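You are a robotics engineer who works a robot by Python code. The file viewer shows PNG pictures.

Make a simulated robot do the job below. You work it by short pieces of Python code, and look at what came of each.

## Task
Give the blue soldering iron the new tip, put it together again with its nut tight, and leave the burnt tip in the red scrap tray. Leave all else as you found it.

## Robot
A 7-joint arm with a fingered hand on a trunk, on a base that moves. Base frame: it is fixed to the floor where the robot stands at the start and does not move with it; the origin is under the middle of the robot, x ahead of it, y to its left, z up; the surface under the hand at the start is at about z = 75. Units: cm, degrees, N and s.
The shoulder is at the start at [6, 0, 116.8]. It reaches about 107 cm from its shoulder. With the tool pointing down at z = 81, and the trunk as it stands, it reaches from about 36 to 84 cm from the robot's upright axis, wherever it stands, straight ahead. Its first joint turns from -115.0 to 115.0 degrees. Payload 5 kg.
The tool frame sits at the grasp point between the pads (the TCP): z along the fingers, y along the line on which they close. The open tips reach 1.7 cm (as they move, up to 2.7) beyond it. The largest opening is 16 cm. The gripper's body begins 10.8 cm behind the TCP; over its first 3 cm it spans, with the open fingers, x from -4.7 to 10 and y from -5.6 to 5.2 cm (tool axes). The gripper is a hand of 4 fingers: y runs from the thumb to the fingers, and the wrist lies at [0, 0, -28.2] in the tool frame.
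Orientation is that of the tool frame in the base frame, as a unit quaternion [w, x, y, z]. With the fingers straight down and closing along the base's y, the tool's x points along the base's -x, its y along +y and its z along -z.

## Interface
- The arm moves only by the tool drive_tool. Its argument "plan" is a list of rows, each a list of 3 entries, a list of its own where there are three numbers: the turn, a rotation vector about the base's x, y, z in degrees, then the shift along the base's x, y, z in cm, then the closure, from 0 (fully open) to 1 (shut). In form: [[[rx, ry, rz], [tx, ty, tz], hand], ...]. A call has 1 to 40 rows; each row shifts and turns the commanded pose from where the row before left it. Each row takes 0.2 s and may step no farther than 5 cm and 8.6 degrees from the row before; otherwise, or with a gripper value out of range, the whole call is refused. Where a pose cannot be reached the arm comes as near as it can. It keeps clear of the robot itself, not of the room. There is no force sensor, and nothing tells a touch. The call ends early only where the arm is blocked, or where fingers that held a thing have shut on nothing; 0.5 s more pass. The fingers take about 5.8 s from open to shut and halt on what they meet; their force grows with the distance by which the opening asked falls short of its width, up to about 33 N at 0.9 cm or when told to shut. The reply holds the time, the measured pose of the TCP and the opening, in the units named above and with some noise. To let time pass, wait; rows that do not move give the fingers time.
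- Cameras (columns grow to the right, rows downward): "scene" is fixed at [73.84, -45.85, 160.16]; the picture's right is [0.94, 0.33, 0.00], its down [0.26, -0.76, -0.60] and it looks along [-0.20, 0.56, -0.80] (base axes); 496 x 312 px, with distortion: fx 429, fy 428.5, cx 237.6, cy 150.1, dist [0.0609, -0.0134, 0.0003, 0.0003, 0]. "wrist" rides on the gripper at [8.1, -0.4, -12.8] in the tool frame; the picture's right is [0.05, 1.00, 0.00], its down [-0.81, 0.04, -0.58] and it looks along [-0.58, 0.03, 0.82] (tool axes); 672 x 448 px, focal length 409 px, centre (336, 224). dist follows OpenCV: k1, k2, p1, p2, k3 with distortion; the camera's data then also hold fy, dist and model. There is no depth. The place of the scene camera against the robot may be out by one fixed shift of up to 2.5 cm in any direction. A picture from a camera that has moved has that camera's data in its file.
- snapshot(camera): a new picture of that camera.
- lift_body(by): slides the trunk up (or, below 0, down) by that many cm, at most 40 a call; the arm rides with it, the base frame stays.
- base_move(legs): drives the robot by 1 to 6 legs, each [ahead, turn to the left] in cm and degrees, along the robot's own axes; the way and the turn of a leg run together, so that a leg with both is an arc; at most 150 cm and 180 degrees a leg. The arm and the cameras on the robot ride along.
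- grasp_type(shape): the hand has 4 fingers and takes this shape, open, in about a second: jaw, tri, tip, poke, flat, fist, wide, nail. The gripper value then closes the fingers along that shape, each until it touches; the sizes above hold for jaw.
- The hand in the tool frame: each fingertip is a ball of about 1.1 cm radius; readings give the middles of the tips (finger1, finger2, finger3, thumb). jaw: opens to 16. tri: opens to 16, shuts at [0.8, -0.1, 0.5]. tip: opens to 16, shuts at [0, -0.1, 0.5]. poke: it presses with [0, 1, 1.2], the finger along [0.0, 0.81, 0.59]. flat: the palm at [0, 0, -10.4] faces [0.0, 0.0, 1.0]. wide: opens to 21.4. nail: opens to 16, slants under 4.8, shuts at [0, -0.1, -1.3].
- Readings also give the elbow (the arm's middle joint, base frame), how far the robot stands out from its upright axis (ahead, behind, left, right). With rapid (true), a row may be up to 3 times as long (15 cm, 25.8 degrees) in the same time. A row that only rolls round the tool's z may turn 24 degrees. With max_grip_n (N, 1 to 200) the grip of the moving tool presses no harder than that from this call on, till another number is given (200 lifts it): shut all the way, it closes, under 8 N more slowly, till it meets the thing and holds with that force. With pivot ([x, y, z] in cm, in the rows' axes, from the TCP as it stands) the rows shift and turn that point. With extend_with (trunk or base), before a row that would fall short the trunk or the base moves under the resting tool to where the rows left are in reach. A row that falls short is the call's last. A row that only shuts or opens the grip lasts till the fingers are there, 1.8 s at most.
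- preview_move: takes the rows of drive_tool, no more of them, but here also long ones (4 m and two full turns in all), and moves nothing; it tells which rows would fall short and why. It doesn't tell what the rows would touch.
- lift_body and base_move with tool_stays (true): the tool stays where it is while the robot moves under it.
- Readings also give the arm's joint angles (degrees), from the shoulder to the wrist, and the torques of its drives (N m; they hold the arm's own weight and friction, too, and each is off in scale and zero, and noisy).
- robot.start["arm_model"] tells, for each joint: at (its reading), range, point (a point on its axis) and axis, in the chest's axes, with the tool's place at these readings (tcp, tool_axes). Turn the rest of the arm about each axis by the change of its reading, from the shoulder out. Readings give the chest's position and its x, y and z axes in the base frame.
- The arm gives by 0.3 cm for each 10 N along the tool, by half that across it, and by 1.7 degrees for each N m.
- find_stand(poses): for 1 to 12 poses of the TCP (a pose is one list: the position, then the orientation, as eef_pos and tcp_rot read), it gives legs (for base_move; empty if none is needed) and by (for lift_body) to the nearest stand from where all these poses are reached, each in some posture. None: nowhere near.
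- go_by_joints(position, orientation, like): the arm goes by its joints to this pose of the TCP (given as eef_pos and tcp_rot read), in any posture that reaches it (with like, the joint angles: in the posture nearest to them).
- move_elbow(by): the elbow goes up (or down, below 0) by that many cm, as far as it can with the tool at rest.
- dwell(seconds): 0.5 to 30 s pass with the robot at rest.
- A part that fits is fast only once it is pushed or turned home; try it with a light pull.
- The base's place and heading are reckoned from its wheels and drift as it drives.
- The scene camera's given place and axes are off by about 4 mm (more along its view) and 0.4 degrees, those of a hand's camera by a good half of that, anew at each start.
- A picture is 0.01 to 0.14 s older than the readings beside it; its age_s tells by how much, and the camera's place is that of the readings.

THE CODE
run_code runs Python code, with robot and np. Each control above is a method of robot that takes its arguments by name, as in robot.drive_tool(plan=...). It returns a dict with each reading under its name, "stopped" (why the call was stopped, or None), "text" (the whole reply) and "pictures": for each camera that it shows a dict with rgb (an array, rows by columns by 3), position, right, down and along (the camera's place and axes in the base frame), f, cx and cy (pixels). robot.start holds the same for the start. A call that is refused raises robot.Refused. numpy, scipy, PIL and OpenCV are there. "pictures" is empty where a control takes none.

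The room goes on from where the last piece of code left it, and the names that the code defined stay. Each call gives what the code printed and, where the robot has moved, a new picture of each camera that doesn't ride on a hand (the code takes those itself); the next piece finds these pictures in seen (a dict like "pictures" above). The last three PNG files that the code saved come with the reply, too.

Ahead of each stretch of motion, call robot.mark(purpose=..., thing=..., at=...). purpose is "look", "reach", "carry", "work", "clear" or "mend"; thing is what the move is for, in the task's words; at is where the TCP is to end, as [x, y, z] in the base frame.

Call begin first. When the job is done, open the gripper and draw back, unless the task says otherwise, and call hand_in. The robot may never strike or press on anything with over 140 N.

Request:
begin()

```text
The code runs in /workdir/runs/start0.
time_s: 0.0
eef_pos: [48.58, -24.84, 108.61]
tcp_rot: [0.0, 0.0, 1.0, -0.001]
opening: 16.02
shape: jaw
fingertips: [[3.0, 8.98, 0.62], [0.06, 9.05, 0.78], [-3.04, 9.01, 0.63], [0.02, -9.19, 0.43]]
joint angles: [26.8, 14.2, -4.1, 106.3, -18.0, 69.9, -140.6]
joint torques: [0.48, -19.52, 2.97, -11.81, 0.21, -0.16, -0.3]
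elbow: [17.66, -6.44, 153.32]
trunk travel left (down, up): [-77.7, 21.3]
robot x, y, heading: [-0.11, -0.1, 0.0]
stands out: [55.2, 30.2, 34.5, 35.6]
chest position: [0.07, -0.12, 116.77]
chest axes: [[1.0, 0.0, 0.0], [0.0, 1.0, 0.0], [0.0, 0.0, 1.0]]
at 0 s; pictures: scene
```

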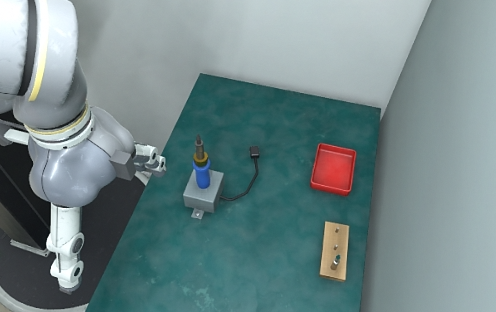

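```python
from PIL import Image
print(robot.start.keys())
print(robot.start['arm_model'])
s=robot.snapshot(camera='scene'); w=robot.snapshot(camera='wrist')
print(s['text']); print(w['text'])
sp=s['pictures']['scene']; wp=w['pictures']['wrist']
print({k:v for k,v in sp.items() if k!='rgb'});print({k:v for k,v in wp.items() if k!='rgb'})
Image.fromarray(sp['rgb']).crop((150,100,400,312)).resize((1500,1272),Image.BICUBIC).save('s.png')
Image.fromarray(wp['rgb']).resize((1344,896),Image.BICUBIC).save('w.png')
```

```text
dict_keys(['stopped', 'text', 'time_s', 'eef_pos', 'tcp_rot', 'opening', 'shape', 'fingertips', 'joint angles', 'joint torques', 'elbow', 'trunk travel left (down, up)', 'robot x, y, heading', 'stands out', 'chest position', 'chest axes', 'pictures', 'arm_model'])
{'at': [26.76, 14.22, -4.11, 106.34, -18.03, 69.86, -140.59], 'range': [[-112.0, 112.0], [-18.0, 155.0], [-147.0, 147.0], [2.0, 147.0], [-164.0, 164.0], [-164.0, 164.0], [-172.0, 172.0]], 'point': [[6.0, 0.0, -9.99], [5.99, 0.0, 0.01], [8.54, -1.28, 11.26], [17.77, -6.25, 36.54], [28.78, -12.86, 33.56], [48.45, -24.84, 19.98], [48.45, -24.84, 12.98]], 'axis': [[0.0, 0.0, -1.0], [0.4503, 0.8929, 0.0], [0.2194, -0.1106, 0.9694], [0.5111, 0.8593, -0.0176], [0.7358, -0.448, -0.5079], [0.6698, 0.5496, -0.4993], [0.0009, 0.0005, -1.0]], 'slides': [False, False, False, False, False, False, False], 'tcp': [48.47, -24.83, -8.19], 'tool_axes': [[-1.0, 0.0007, -0.0009], [0.0007, 1.0, 0.0005], [0.0009, 0.0005, -1.0]]}
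taken
taken
{'position': array([ 73.84, -45.85, 160.16]), 'right': array([0.9446, 0.3283, 0.    ]), 'down': array([ 0.2631, -0.7572, -0.5978]), 'along': array([-0.1962,  0.5647, -0.8016]), 'f': 429.0, 'cx': 237.6, 'cy': 150.1, 'fy': 428.5, 'dist': array([ 0.0609, -0.0134,  0.0003,  0.0003,  0.    ]), 'model': 'radial', 'age_s': 0.025}
{'position': array([ 40.35, -25.36, 121.29]), 'right': array([-0.0505,  0.9987,  0.0013]), 'down': array([0.8157, 0.0405, 0.577 ]), 'along': array([ 0.5762,  0.0302, -0.8168]), 'f': 408.6, 'cx': 336.0, 'cy': 224.0, 'age_s': 0.022}
at 0 s; pictures: s.png, w.png
```

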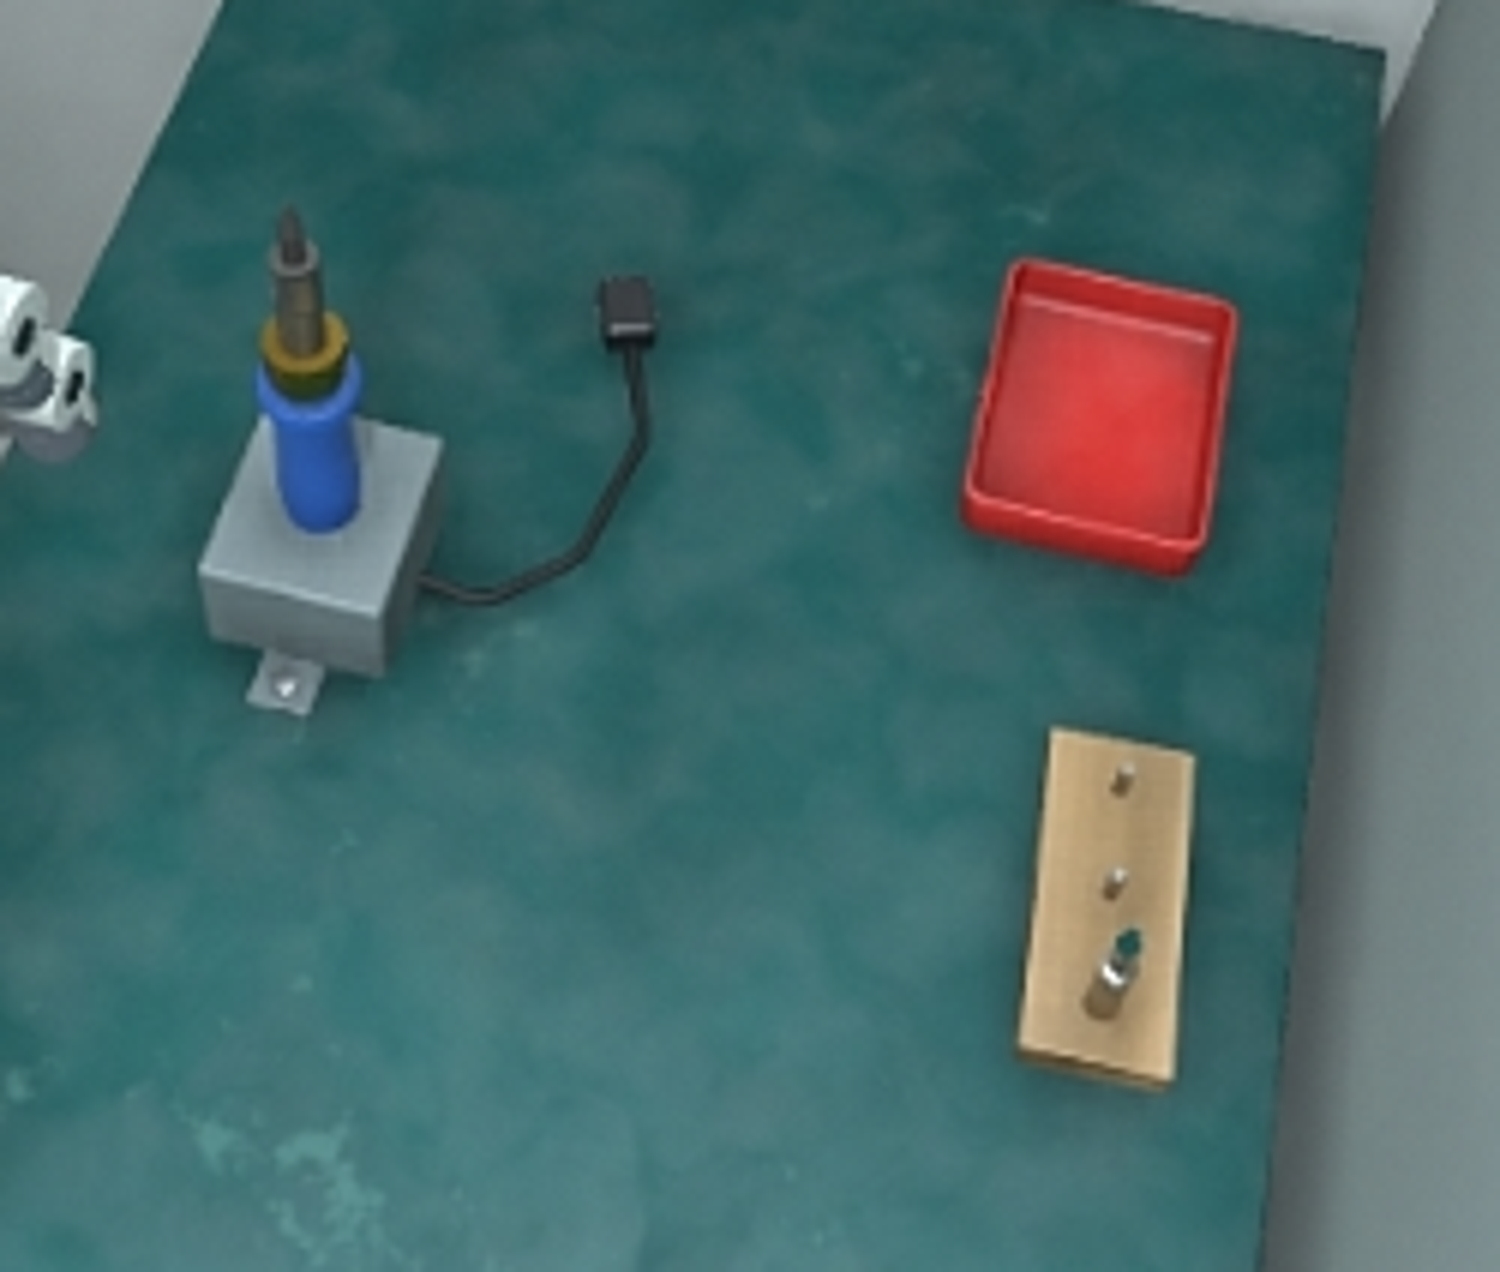

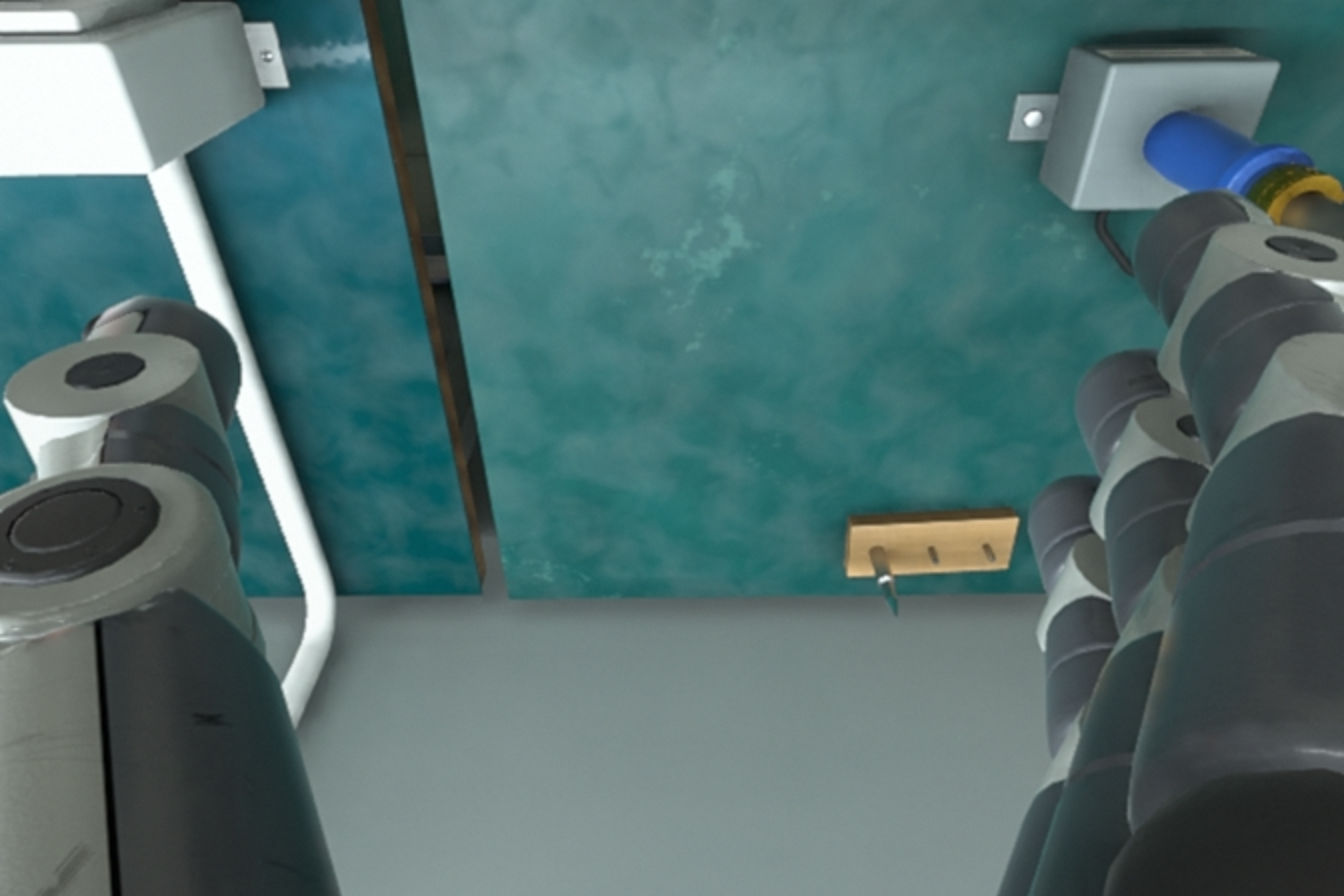

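```python
import cv2
from scipy.spatial.transform import Rotation as R
def snap(cam,n=6):
    ps=[robot.snapshot(camera=cam)['pictures'][cam] for _ in range(n)]
    p=dict(ps[-1]); p['rgb']=np.mean([q['rgb'].astype(float) for q in ps],0)
    for k in ('position','right','down','along'):
        p[k]=np.mean([q[k] for q in ps],0)
    return p
def crop(p,box,sc,name,grid=10,gamma=1.0):
    x0,y0,x1,y1=box
    im=np.clip(255*(p['rgb']/255.)**gamma,0,255).astype(np.float32)[y0:y1,x0:x1]
    im=np.clip(cv2.resize(im,None,fx=sc,fy=sc,interpolation=cv2.INTER_CUBIC),0,255).astype(np.uint8).copy()
    if grid:
        for x in range((x0//grid+1)*grid,x1,grid):
            X=int((x-x0+.5)*sc); cv2.line(im,(X,0),(X,8),(255,255,0),1); cv2.putText(im,str(x),(X-12,20),0,.4,(255,255,0),1)
        for y in range((y0//grid+1)*grid,y1,grid):
            Y=int((y-y0+.5)*sc); cv2.line(im,(0,Y),(8,Y),(255,255,0),1); cv2.putText(im,str(y),(10,Y+4),0,.4,(255,255,0),1)
    if name: Image.fromarray(im).save(name)
    return im
def ray(p,u,v):
    if 'dist' in p:
        K=np.array([[p['f'],0,p['cx']],[0,p['fy'],p['cy']],[0,0,1]])
        x,y=cv2.undistortPoints(np.array([[[u,v]]],float),K,np.array(p['dist']))[0,0]
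    else: x,y=(u-p['cx'])/p['f'],(v-p['cy'])/p['f']
    d=x*p['right']+y*p['down']+p['along']; return np.array(p['position']),d/np.linalg.norm(d)
def onz(p,u,v,z):
    o,d=ray(p,u,v); return o+d*(z-o[2])/d[2]
def proj(p,P):
    P=np.atleast_2d(P)-p['position']; x=P@p['right']/(P@p['along']); y=P@p['down']/(P@p['along'])
    if 'dist' in p:
        k1,k2,p1,p2,k3=p['dist']; r=x*x+y*y; f=1+k1*r+k2*r*r
        x,y=x*f+2*p1*x*y+p2*(r+2*x*x),y*f+p1*(r+2*y*y)+2*p2*x*y
    return np.c_[x*p['f']+p['cx'],y*p.get('fy',p['f'])+p['cy']]
def tri(*rs):
    A=np.zeros((3,3));b=np.zeros(3)
    for o,d in rs:
        M=np.eye(3)-np.outer(d,d);A+=M;b+=M@o
    X=np.linalg.solve(A,b); return X,[np.linalg.norm(np.cross(X-o,d)) for o,d in rs]
np.set_printoptions(precision=2,suppress=True)
S0=snap('scene',12);W0=snap('wrist',12)
crop(S0,(175,125,235,225),12,'a.png',gamma=.8)
crop(S0,(310,215,360,290),14,'b.png',gamma=.8)
crop(W0,(410,240,520,320),12,'c.png',gamma=.8)
```

```text
at 0 s; pictures: a.png, b.png, c.png
```

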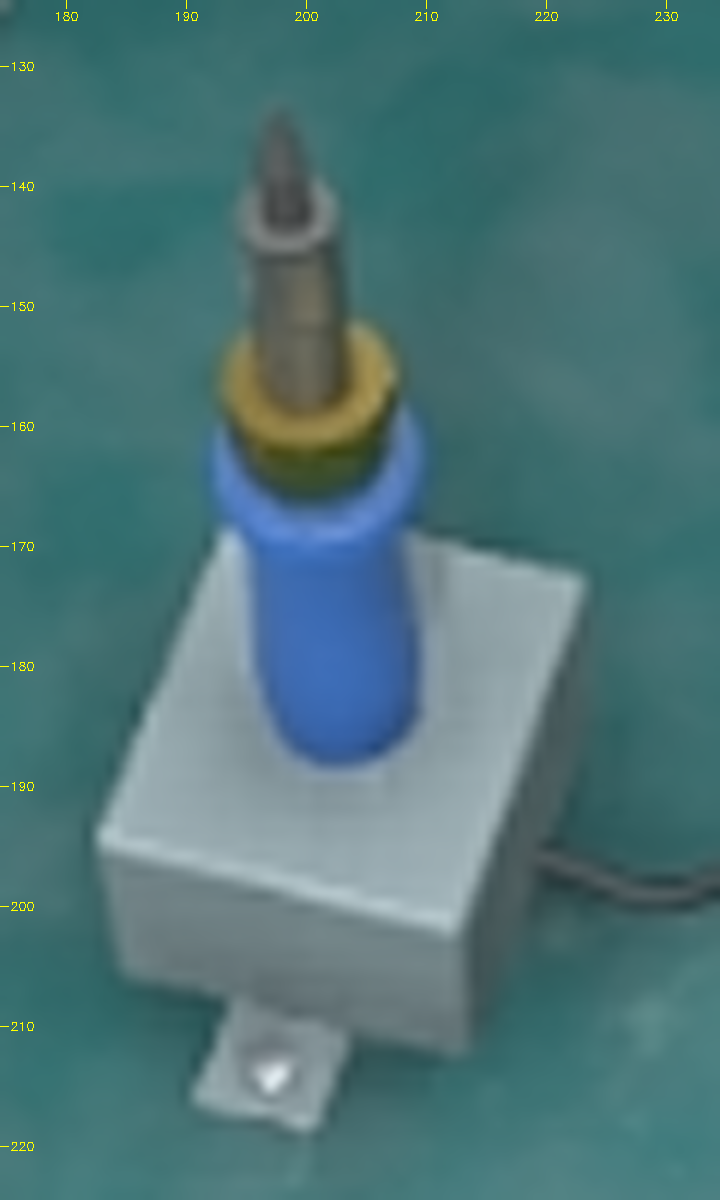

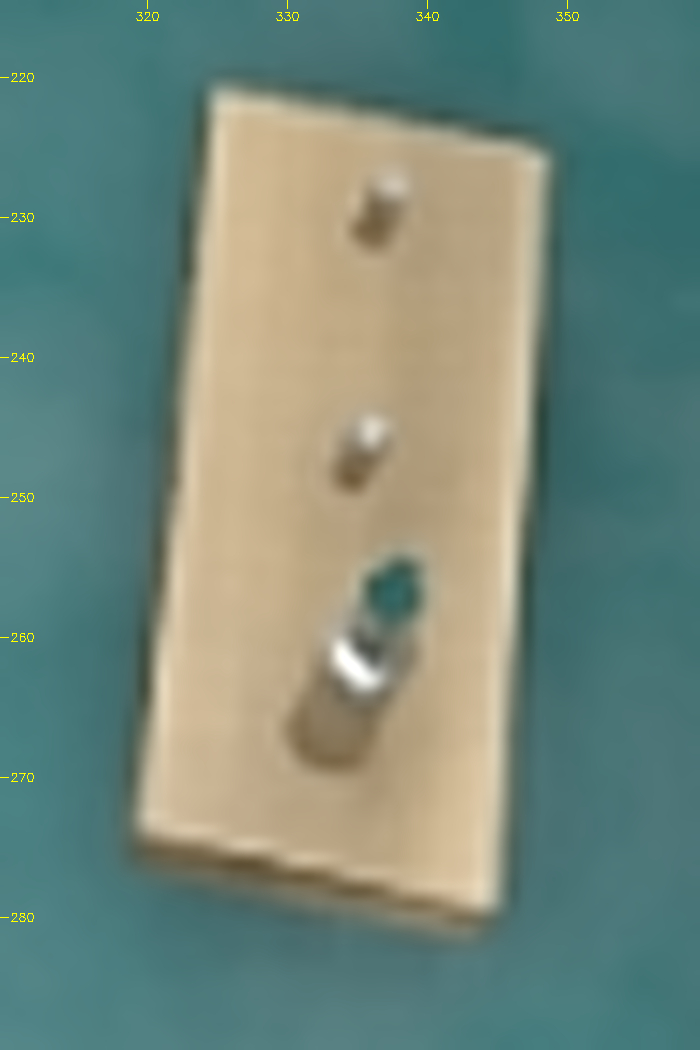

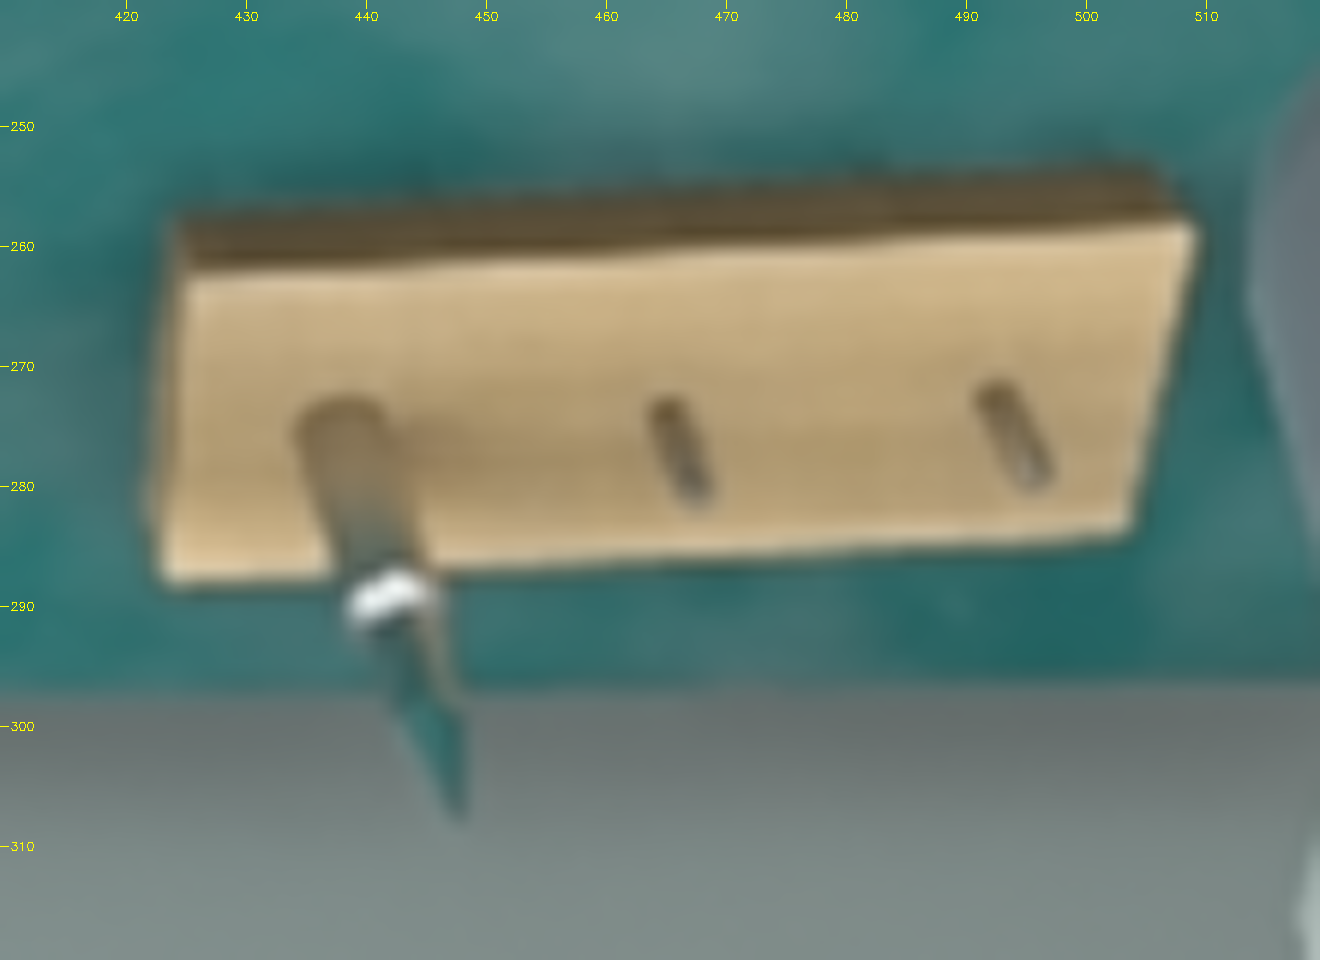

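```python
crop(W0,(490,10,672,140),7,'a.png',gamma=.8)
crop(S0,(230,135,370,210),9,'b.png',gamma=.8)
```

```text
at 0 s; pictures: a.png, b.png
```

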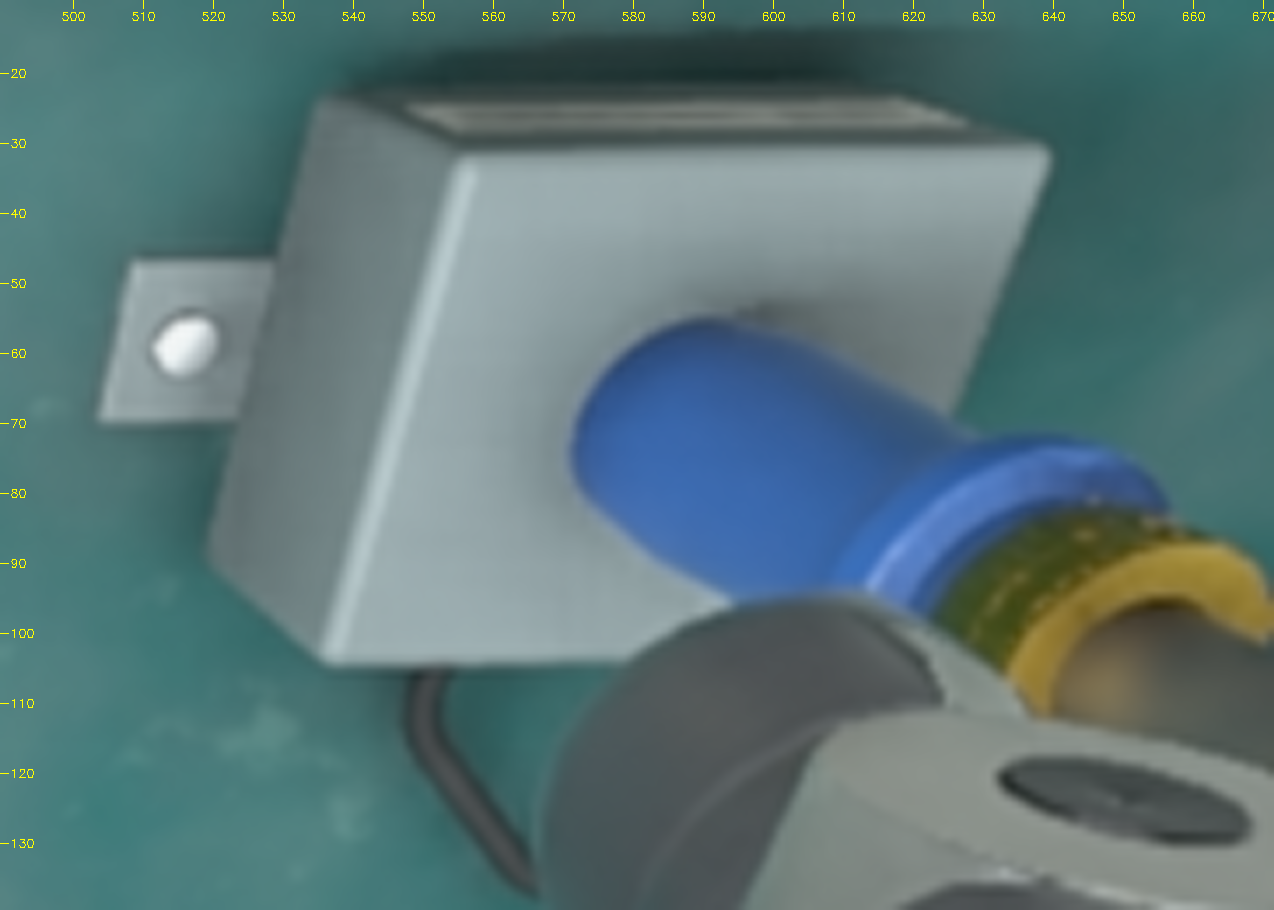

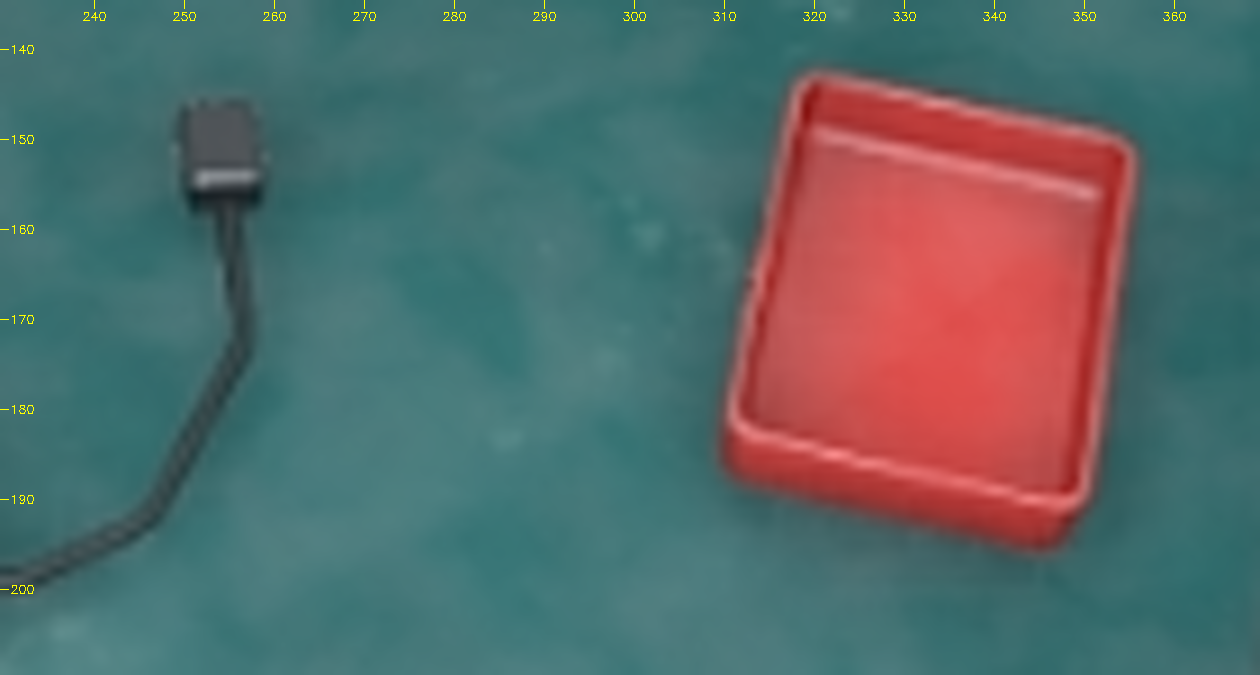

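```python
M={'holder top -x-y':((183,194),(555.5,31.5)),'holder top +x-y':((213,202),(536,104.5)),'holder top -x+y':((193,167),(639.5,30.5)),
'tab -x':((190.5,216),(508.3,46.7)),'tab +x':((201,218.8),(503.5,70)),'holder bot +x-y':((213.5,212.5),(519,89)),
'blk -x-y':((319,274),(425,262.5)),'blk+x-y':((345,279.6),(422.7,288)),'blk-x+y':((324.5,220.8),(509,258)),'blk+x+y':((348.8,225),(503.7,284)),
'peg2top':((336,245.3),(467.7,281.3)),'peg3top':((337.5,227.7),(496,279.5)),'newtip':((339,254),(448,308.5)),'nut top':((200.2,156.3),(653,103))}
for k,(a,b) in M.items():
    X,e=tri(ray(S0,*a),ray(W0,*b)); print(k,X,np.round(e,2),'w@75',onz(W0,*b,75),'s@75',onz(S0,*a,75))
for uv in [(319,142.5),(356,150),(350,191),(311,182)]: print(onz(S0,*uv,78))
```

```text
holder top -x-y [46.72 -4.14 79.27] [0.06 0.06] w@75 [47.36 -2.06 75.  ] s@75 [45.28 -1.87 75.  ]
holder top +x-y [53.65 -3.84 79.41] [0.04 0.04] w@75 [55.06 -1.52 75.  ] s@75 [52.55 -1.58 75.  ]
holder top -x+y [46.16  3.06 79.88] [0.17 0.17] w@75 [46.83  6.64 75.  ] s@75 [44.53  5.83 75.  ]
tab -x [49.09 -6.49 74.9 ] [0.01 0.01] w@75 [49.07 -6.54 75.  ] s@75 [49.12 -6.52 75.  ]
tab +x [51.51 -6.27 74.75] [0.02 0.02] w@75 [51.46 -6.36 75.  ] s@75 [51.58 -6.4  75.  ]
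holder bot +x-y [53.53 -3.84 74.59] [0. 0.] w@75 [53.41 -4.02 75.  ] s@75 [53.62 -4.04 75.  ]
blk -x-y [ 78.81 -10.3   75.63] [0.01 0.01] w@75 [ 79.35 -10.08  75.  ] s@75 [ 78.85 -10.04  75.  ]
blk+x-y [83.9  -9.73 75.68] [0.02 0.02] w@75 [84.54 -9.52 75.  ] s@75 [83.99 -9.43 75.  ]
blk-x+y [77.37  1.76 75.62] [0.01 0.01] w@75 [77.87  2.14 75.  ] s@75 [77.39  2.09 75.  ]
blk+x+y [82.51  2.49 75.62] [0. 0.] w@75 [83.08  2.86 75.  ] s@75 [82.57  2.84 75.  ]
peg2top [80.69 -3.94 77.3 ] [0.02 0.02] w@75 [82.79 -2.84 75.  ] s@75 [80.88 -2.76 75.  ]
peg3top [80.22  0.15 77.2 ] [0.01 0.01] w@75 [82.21  1.41 75.  ] s@75 [80.39  1.39 75.  ]
newtip [81.15 -7.98 82.35] [0.06 0.06] w@75 [88.89 -4.62 75.  ] s@75 [81.84 -4.47 75.  ]
nut top [49.86  0.03 89.54] [0.1 0.1] w@75 [54.21 11.85 75.  ] s@75 [44.97  9.34 75.  ]
[71.55 20.65 78.  ]
[80.32 21.3  78.  ]
[81.03  9.51 78.  ]
[72.34  8.97 78.  ]
at 0 s; pictures: none, as the robot has not moved
```

```python
print('wall',onz(S0,432,0,0),onz(S0,382,118,0),'table edge',onz(S0,381,109,74.7),onz(S0,360,310,74.7),onz(S0,201,73,74.7),onz(S0,88,310,74.7))
ax=np.array([50.0,-0.3])
for z in [79.4,86,87,88,89,90,93,94,95,96,97,98]: print(z,proj(S0,[*ax,z]))
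R0=R.from_quat([0,1,0,0])
def rot(r):
    q=r['tcp_rot']; return R.from_quat([q[1],q[2],q[3],q[0]])
def show(r):
    e=(rot(r)*R0.inv())
    zt=rot(r).apply([0,0,1]); yaw=np.degrees(np.arctan2(*e.apply([1,0,0])[[1,0]]))
    print('t',r['time_s'],'pos',r['eef_pos'],'yaw %.1f'%yaw,'tilt',np.degrees(zt[:2]),'open',r['opening'],'stop',r['stopped'])
    print('  q',r['joint angles'],'tq',r['joint torques']); print('  tips',r['fingertips'])
def prof(n):
    t=np.linspace(0,1,n+1); return np.diff(0.5*t+0.5*(3*t**2-2*t**3))
def cl(o): return float(np.clip(1-o/16,0,1))
def rows(d,yaw,c,v=3.5,w=8.0,n=None):
    d=np.array(d,float)
    if n is None: n=max(1,int(np.ceil(1.25*max(np.linalg.norm(d)/v,abs(yaw)/w))))
    return [[[0,0,float(yaw*s)],[float(x) for x in d*s],c] for s in prof(n)]
p0=np.array(robot.start['eef_pos'])
pl=rows(np.array([38.5,-3,97])-p0,-5,cl(7))
print(robot.preview_move(plan=pl)['text'])
pl=[[[0,0,-5],list(np.array([38.5,-3,97])-p0),.5],[[0,0,-60],[3,1,6],.5],[[0,0,-100],[8.5,1.7,0],.5],[[0,0,-165],[0,0,0],.5],[[0,0,0],[0,0,-14],.5],[[0,0,165],[0,0,0],.5],[[0,0,165],[0,0,0],.5]]
print(robot.preview_move(plan=pl)['text'])
```

```text
wall [109.76 215.27   0.  ] [ 94.97 108.74   0.  ] table edge [84.42 39.74 74.7 ] [ 87.79 -14.22  74.7 ] [33.98 36.95 74.7 ] [ 38.35 -31.34  74.7 ]
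79.4 [[203.46 183.98]]
86 [[201.46 167.14]]
87 [[201.14 164.41]]
88 [[200.81 161.64]]
89 [[200.47 158.81]]
90 [[200.13 155.93]]
93 [[199.06 146.97]]
94 [[198.68 143.87]]
95 [[198.31 140.71]]
96 [[197.92 137.49]]
97 [[197.53 134.2 ]]
98 [[197.12 130.84]]
every row is in reach
fingertips at the last pose, as now bent (base frame): [[36.2, 6.3, 96.3], [39.2, 6.0, 96.3], [42.2, 5.7, 96.3], [37.6, -12.1, 96.6]]
every row is in reach
fingertips at the last pose, as now bent (base frame): [[46.9, 8.7, 88.3], [49.9, 8.7, 88.3], [52.9, 8.7, 88.3], [49.9, -9.5, 88.6]]
at 0 s; pictures: scene
```

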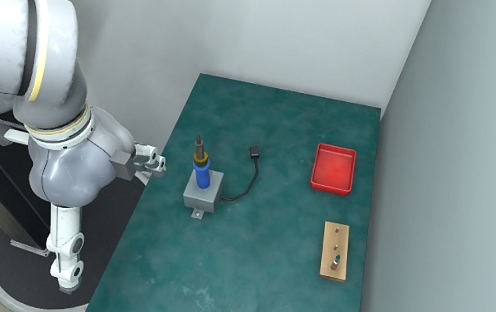

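```python
robot.mark(purpose='reach',thing='nut of the blue soldering iron',at=[38.5,-3,97])
r=robot.grasp_type(shape='tip'); show(r)
r=robot.drive_tool(plan=rows(np.array([38.5,-3,97])-np.array(r['eef_pos']),-5,cl(9))); show(r)
W1=snap('wrist',12); r1=r
crop(W1,(0,0,672,448),2,'a.png',grid=50)
u,v=proj(W1,[46.5,-0.5,77])[0]
crop(W1,(int(u)-70,int(v)-30,int(u)+70,int(v)+30),10,'b.png',gamma=.7)
Image.open('b.png').rotate(180).save('b.png')
```

```text
t 0.9 pos [48.59, -24.84, 108.61] yaw 0.0 tilt [ 0.   -0.11] open 16.02 stop None
  q [26.8, 14.2, -4.1, 106.3, -18.0, 69.9, -140.6] tq [0.88, -19.51, 3.02, -11.83, 0.11, -0.07, -0.28]
  tips [[3.0, 12.42, -1.4], [0.06, 9.05, 0.78], [-3.0, 12.41, -1.4], [-0.02, -9.29, 0.41]]
t 3.4 pos [38.39, -3.07, 96.92] yaw -4.9 tilt [ 0.34 -0.13] open 8.86 stop None
  q [10.8, 4.0, 5.6, 141.1, -11.2, 40.2, -99.9] tq [0.62, -12.12, 3.26, -8.42, 0.35, -0.13, -0.31]
  tips [[3.01, 12.47, -1.47], [0.02, 5.47, 0.65], [-2.91, 12.44, -1.45], [-0.02, -5.72, 0.4]]
at 3 s; pictures: scene, a.png, b.png
```

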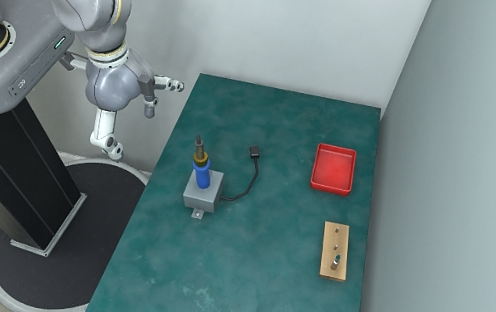

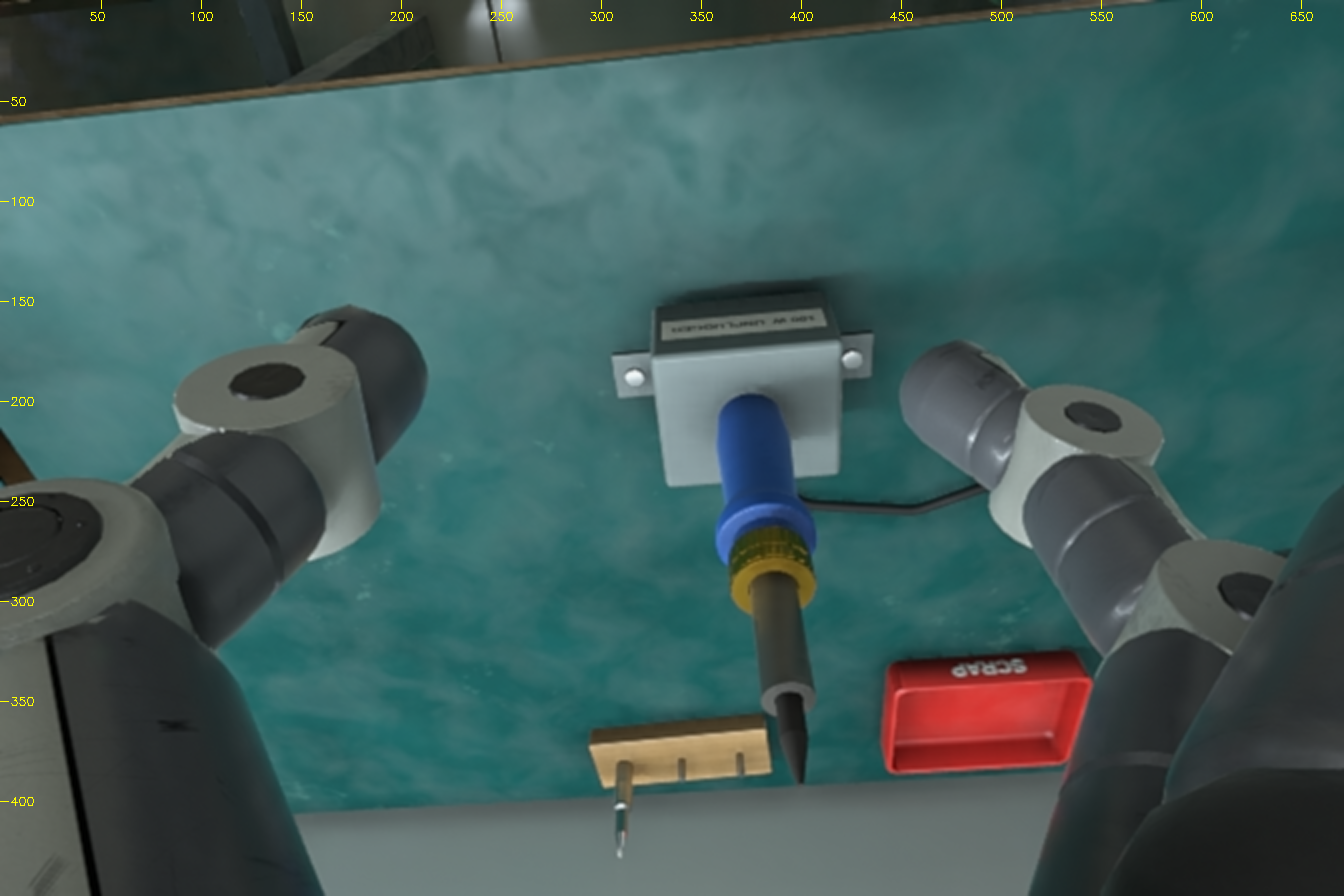

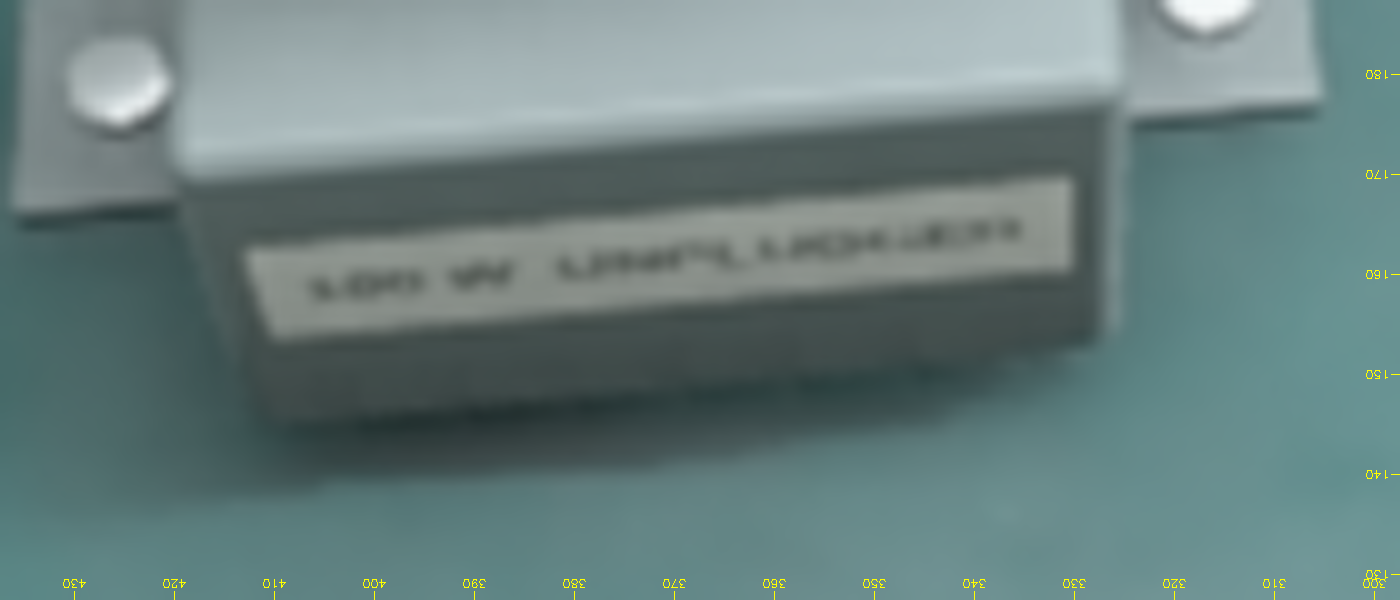

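```python
crop(W1,(345,240,425,320),14,'a.png',gamma=.7)
crop(W1,(355,325,435,400),14,'b.png',gamma=.7)
crop(W1,(285,350,395,440),12,'c.png',gamma=.7)
S1=snap('scene',12)
print({k:v for k,v in W1.items() if k!='rgb'})
```

```text
{'position': array([ 30.09,  -2.77, 109.82]), 'right': array([ 0.03,  1.  , -0.  ]), 'down': array([ 0.81, -0.03,  0.58]), 'along': array([ 0.58, -0.02, -0.81]), 'f': 408.6, 'cx': 336.0, 'cy': 224.0, 'age_s': 0.047}
at 3 s; pictures: a.png, b.png, c.png
```

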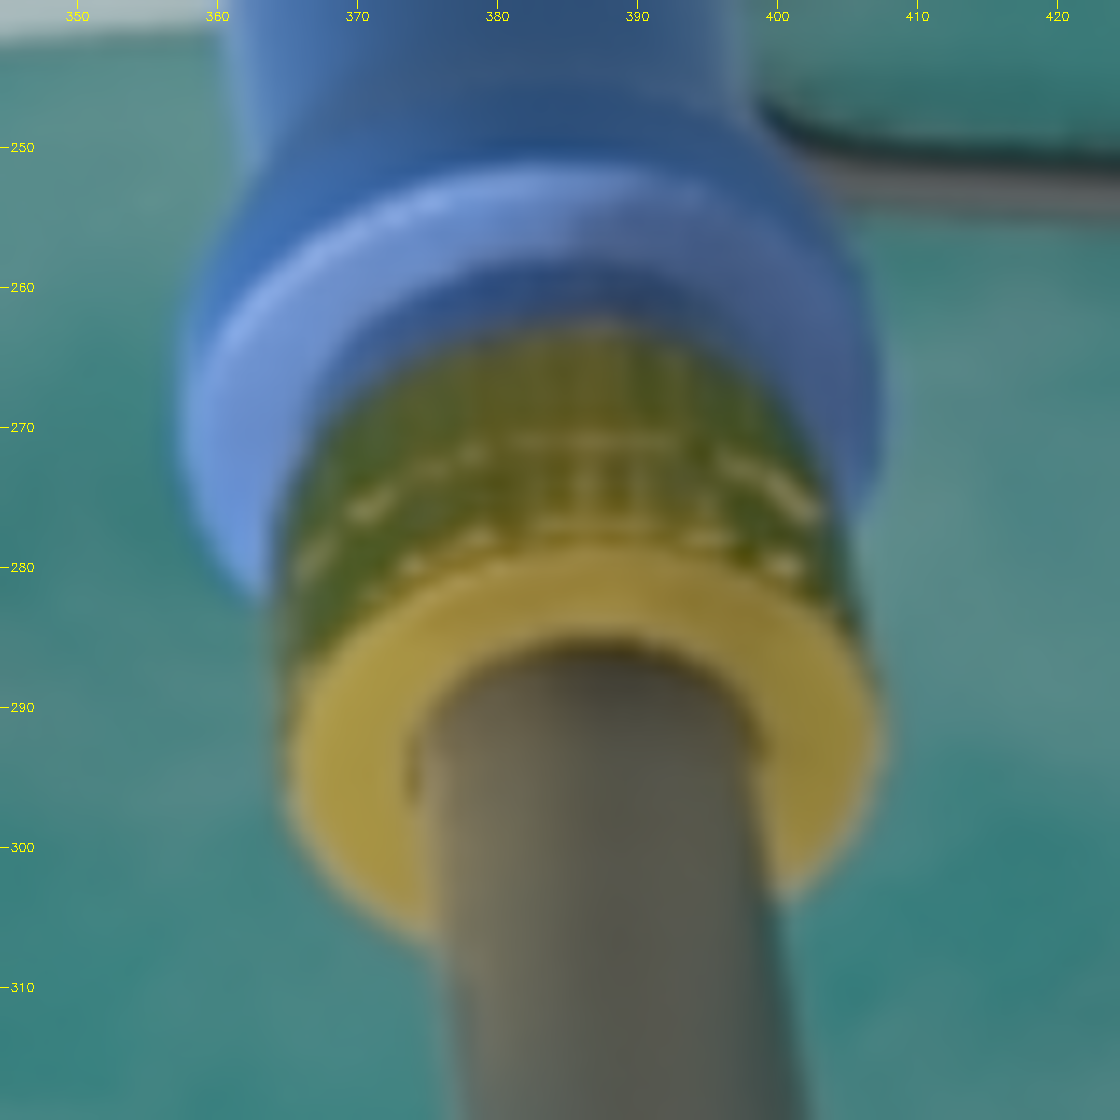

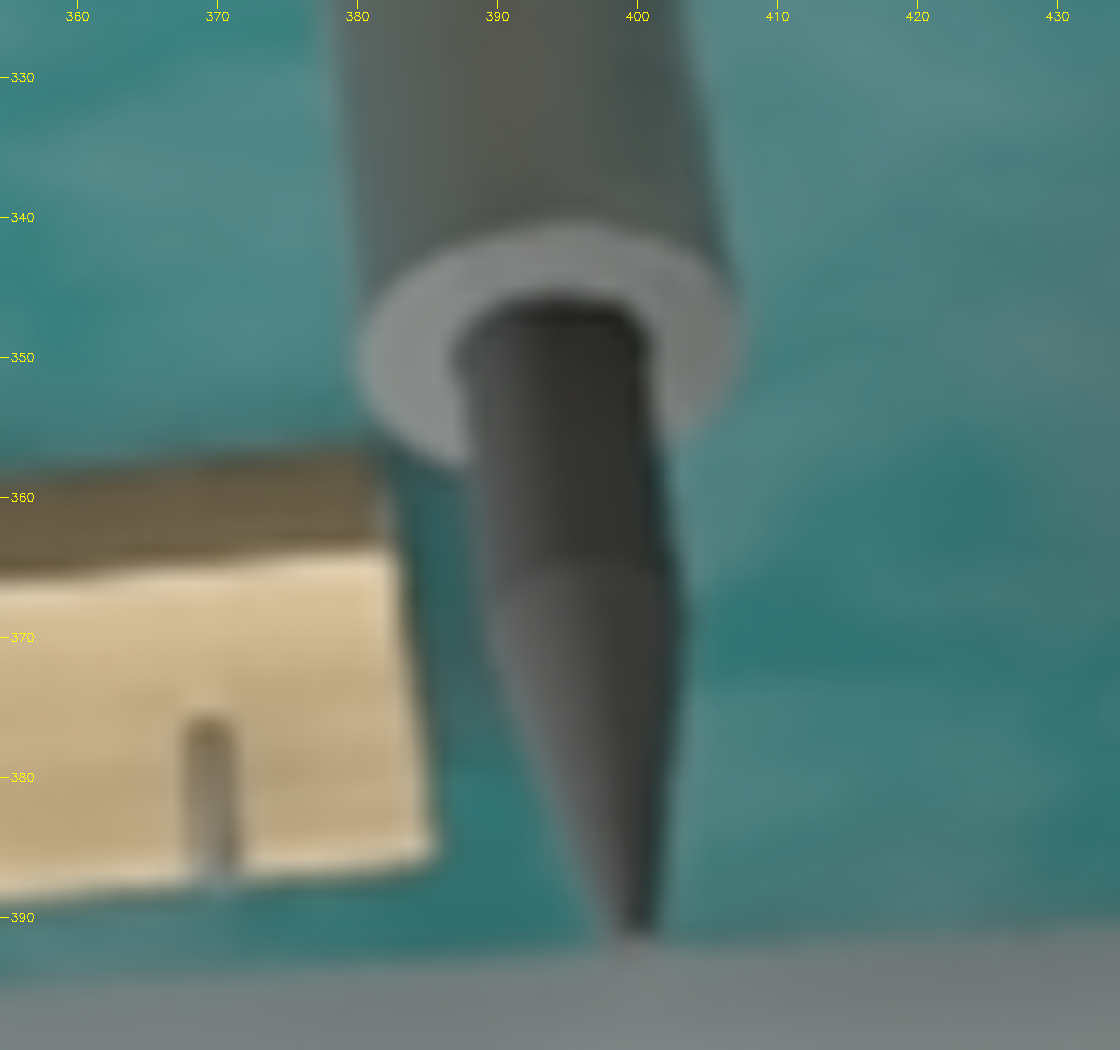

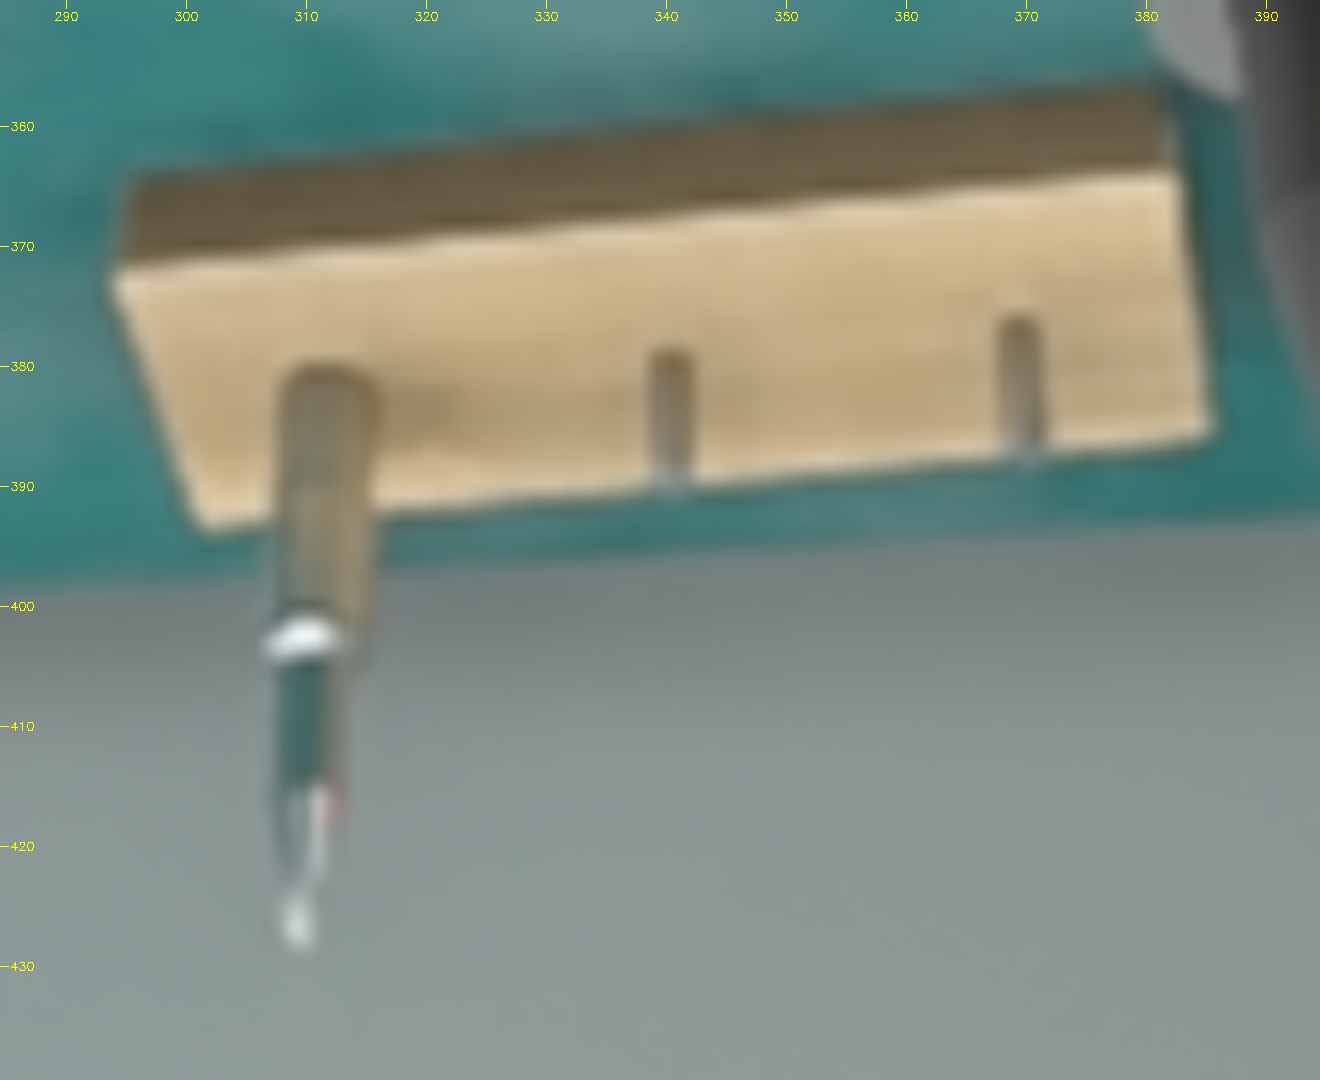

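```python
N={'tip':((197.8,133.3),(399.7,392)),'sleeve top':((198.5,142.2),(394,349.4)),'nut top':((200.2,156.3),(386.5,293.3)),'collar top':((201,163.2),(382.7,269.3))}
for k,(a,b) in N.items(): print(k,tri(ray(S0,*a),ray(W1,*b)))
M1={'blk -x-y':(293.7,372.3),'blk+x-y':(301,394.2),'blk-x+y':(382.7,363.6),'blk+x+y':(385.8,386),'peg2top':(340.5,390),'peg3top':(370,387.5),'newtip':(309.3,428.5),'holder top -x-y':(326,177),'holder top +x-y':(333,243.5),'holder top -x+y':(420.5,169.5),'tab -x':(305.5,176.3),'tab +x':(308.5,199)}
for k,c in M1.items():
    a,b=M[k]; print(k,tri(ray(W0,*b),ray(W1,*c))[0],tri(ray(S0,*a),ray(W1,*c))[0],tri(ray(S0,*a),ray(W0,*b),ray(W1,*c))[0])
def onaxis(p,u,v,xy,roff=0):
    o,d=ray(p,u,v); h=np.array(xy)-o[:2]; t=(np.linalg.norm(h)-roff)/np.linalg.norm(d[:2]); return o+t*d
def dia(p,P,px): return px*((np.array(P)-p['position'])@p['along'])/p['f']
ax=np.array([49.85,-0.15])
for k,uv,ro,w in [('collar top',(384,251),1.85,50.5),('nut bot',(385,262.5),1.45,43),('nut top',(386.5,278.3),1.45,43),('slv top',(394,349.4),0,27.5),('cone',(396.3,368.5),0,14),('tip',(399.7,392),0,3)]:
    P=onaxis(W1,*uv,ax,ro); print(k,P,dia(W1,[*ax,P[2]],w))
for k,uv,ro,w in [('bot',(312,379.3),.55,8.7),('sh',(311,402.5),0.4,8.3),('cone',(310.5,415),.35,6),('tip',(309.3,428.5),0,2)]:
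    P=onaxis(W1,*uv,[81.15,-8],ro); print(k,P,dia(W1,P,w))
```

```text
tip (array([50.07, -0.16, 97.26]), [np.float64(0.08863617179238643), np.float64(0.08863617179236764)])
sleeve top (array([50.02, -0.18, 94.55]), [np.float64(0.11114942517098708), np.float64(0.11114942517098221)])
nut top (array([50.05, -0.19, 89.94]), [np.float64(0.13323781458812708), np.float64(0.1332378145881242)])
collar top (array([50.06, -0.22, 87.52]), [np.float64(0.1201925187344732), np.float64(0.1201925187344676)])
blk -x-y [ 78.51 -10.35  76.19] [ 78.83 -10.39  76.06] [ 78.76 -10.37  75.96]
blk+x-y [83.56 -9.79 76.26] [83.89 -9.81 76.17] [83.84 -9.8  76.04]
blk-x+y [77.23  1.71 75.98] [77.39  1.71 75.94] [77.35  1.71 75.86]
blk+x+y [82.17  2.31 76.15] [82.49  2.35 76.03] [82.44  2.37 75.93]
peg2top [80.45 -4.04 77.73] [80.69 -4.02 77.67] [80.64 -4.02 77.57]
peg3top [79.82 -0.07 77.82] [80.21 -0.02 77.68] [80.14  0.01 77.57]
newtip [80.9  -8.   82.75] [81.16 -8.06 82.64] [81.12 -8.02 82.57]
holder top -x-y [46.73 -4.3  79.55] [46.8  -4.25 79.56] [46.76 -4.26 79.51]
holder top +x-y [53.57 -3.97 79.89] [53.75 -3.98 79.72] [53.68 -3.96 79.7 ]
holder top -x+y [46.25  3.56 79.57] [46.17  3.36 79.56] [46.17  3.37 79.61]
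tab -x [49.12 -6.49 74.98] [49.14 -6.49 75.  ] [49.12 -6.5  74.98]
tab +x [51.49 -6.39 75.26] [51.64 -6.4  75.11] [51.57 -6.39 75.09]
collar top [47.98 -0.14 88.07] 3.598998653549897
nut bot [48.38 -0.13 88.8 ] 3.0014288559020965
nut top [48.39 -0.18 90.35] 2.869183691790365
slv top [49.85 -0.12 94.77] 1.5926994568243744
cone [49.85 -0.13 96.04] 0.7753670857627891
tip [49.85 -0.12 97.46] 0.15764698020578272
bot [80.61 -7.91 76.07] 1.2116666461704737
sh [80.76 -7.89 79.43] 1.1022120837912381
cone [80.81 -7.86 81.12] 0.7769286885532398
tip [81.15 -7.96 82.71] 0.25363919044655087
at 3 s; pictures: none, as the robot has not moved
```

```python
def yawof(r):
    e=(rot(r)*R0.inv()); return np.degrees(np.arctan2(*e.apply([1,0,0])[[1,0]]))
def path(pts,yaws,c):
    pts=np.array(pts,float); out=[]
    for i in range(1,len(pts)):
        out.append([[0,0,float(yaws[i]-yaws[i-1])],[float(x) for x in pts[i]-pts[i-1]],c if np.isscalar(c) else c[i]])
    return out
def ss(t): t=np.clip(t,0,1); return 3*t**2-2*t**3
p=np.array([38.5,-3,97.]); g=np.array([50.0,-0.2,101.5])
n=17;t=np.linspace(0,1,n+1)
pts=np.c_[p[0]+(g[0]-p[0])*ss(t),p[1]+(g[1]-p[1])*ss(t),p[2]+(g[2]-p[2])*ss(t*3.5)]
yw=np.r_[0,np.cumsum([3,6]+[8.0]*13+[5,2])]*-1
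robot.mark(purpose='reach',thing='nut of the blue soldering iron',at=list(g))
r=robot.drive_tool(plan=path(pts,yw,cl(6))); show(r)
W2=snap('wrist',8); r2=r; S2=snap('scene',6)
crop(W2,(0,0,672,448),2,'a.png',grid=50)
```

```text
t 7.1 pos [49.92, -0.02, 101.33] yaw -125.0 tilt [-0.21  0.15] open 5.89 stop None
  q [-0.6, 13.0, -0.9, 120.1, -14.2, 54.9, 19.8] tq [0.51, -18.14, 2.67, -9.32, 0.16, -0.43, -0.28]
  tips [[3.05, 12.44, -1.54], [0.07, 4.06, 0.67], [-3.07, 12.41, -1.42], [-0.02, -4.18, 0.39]]
at 7 s; pictures: scene, a.png
```

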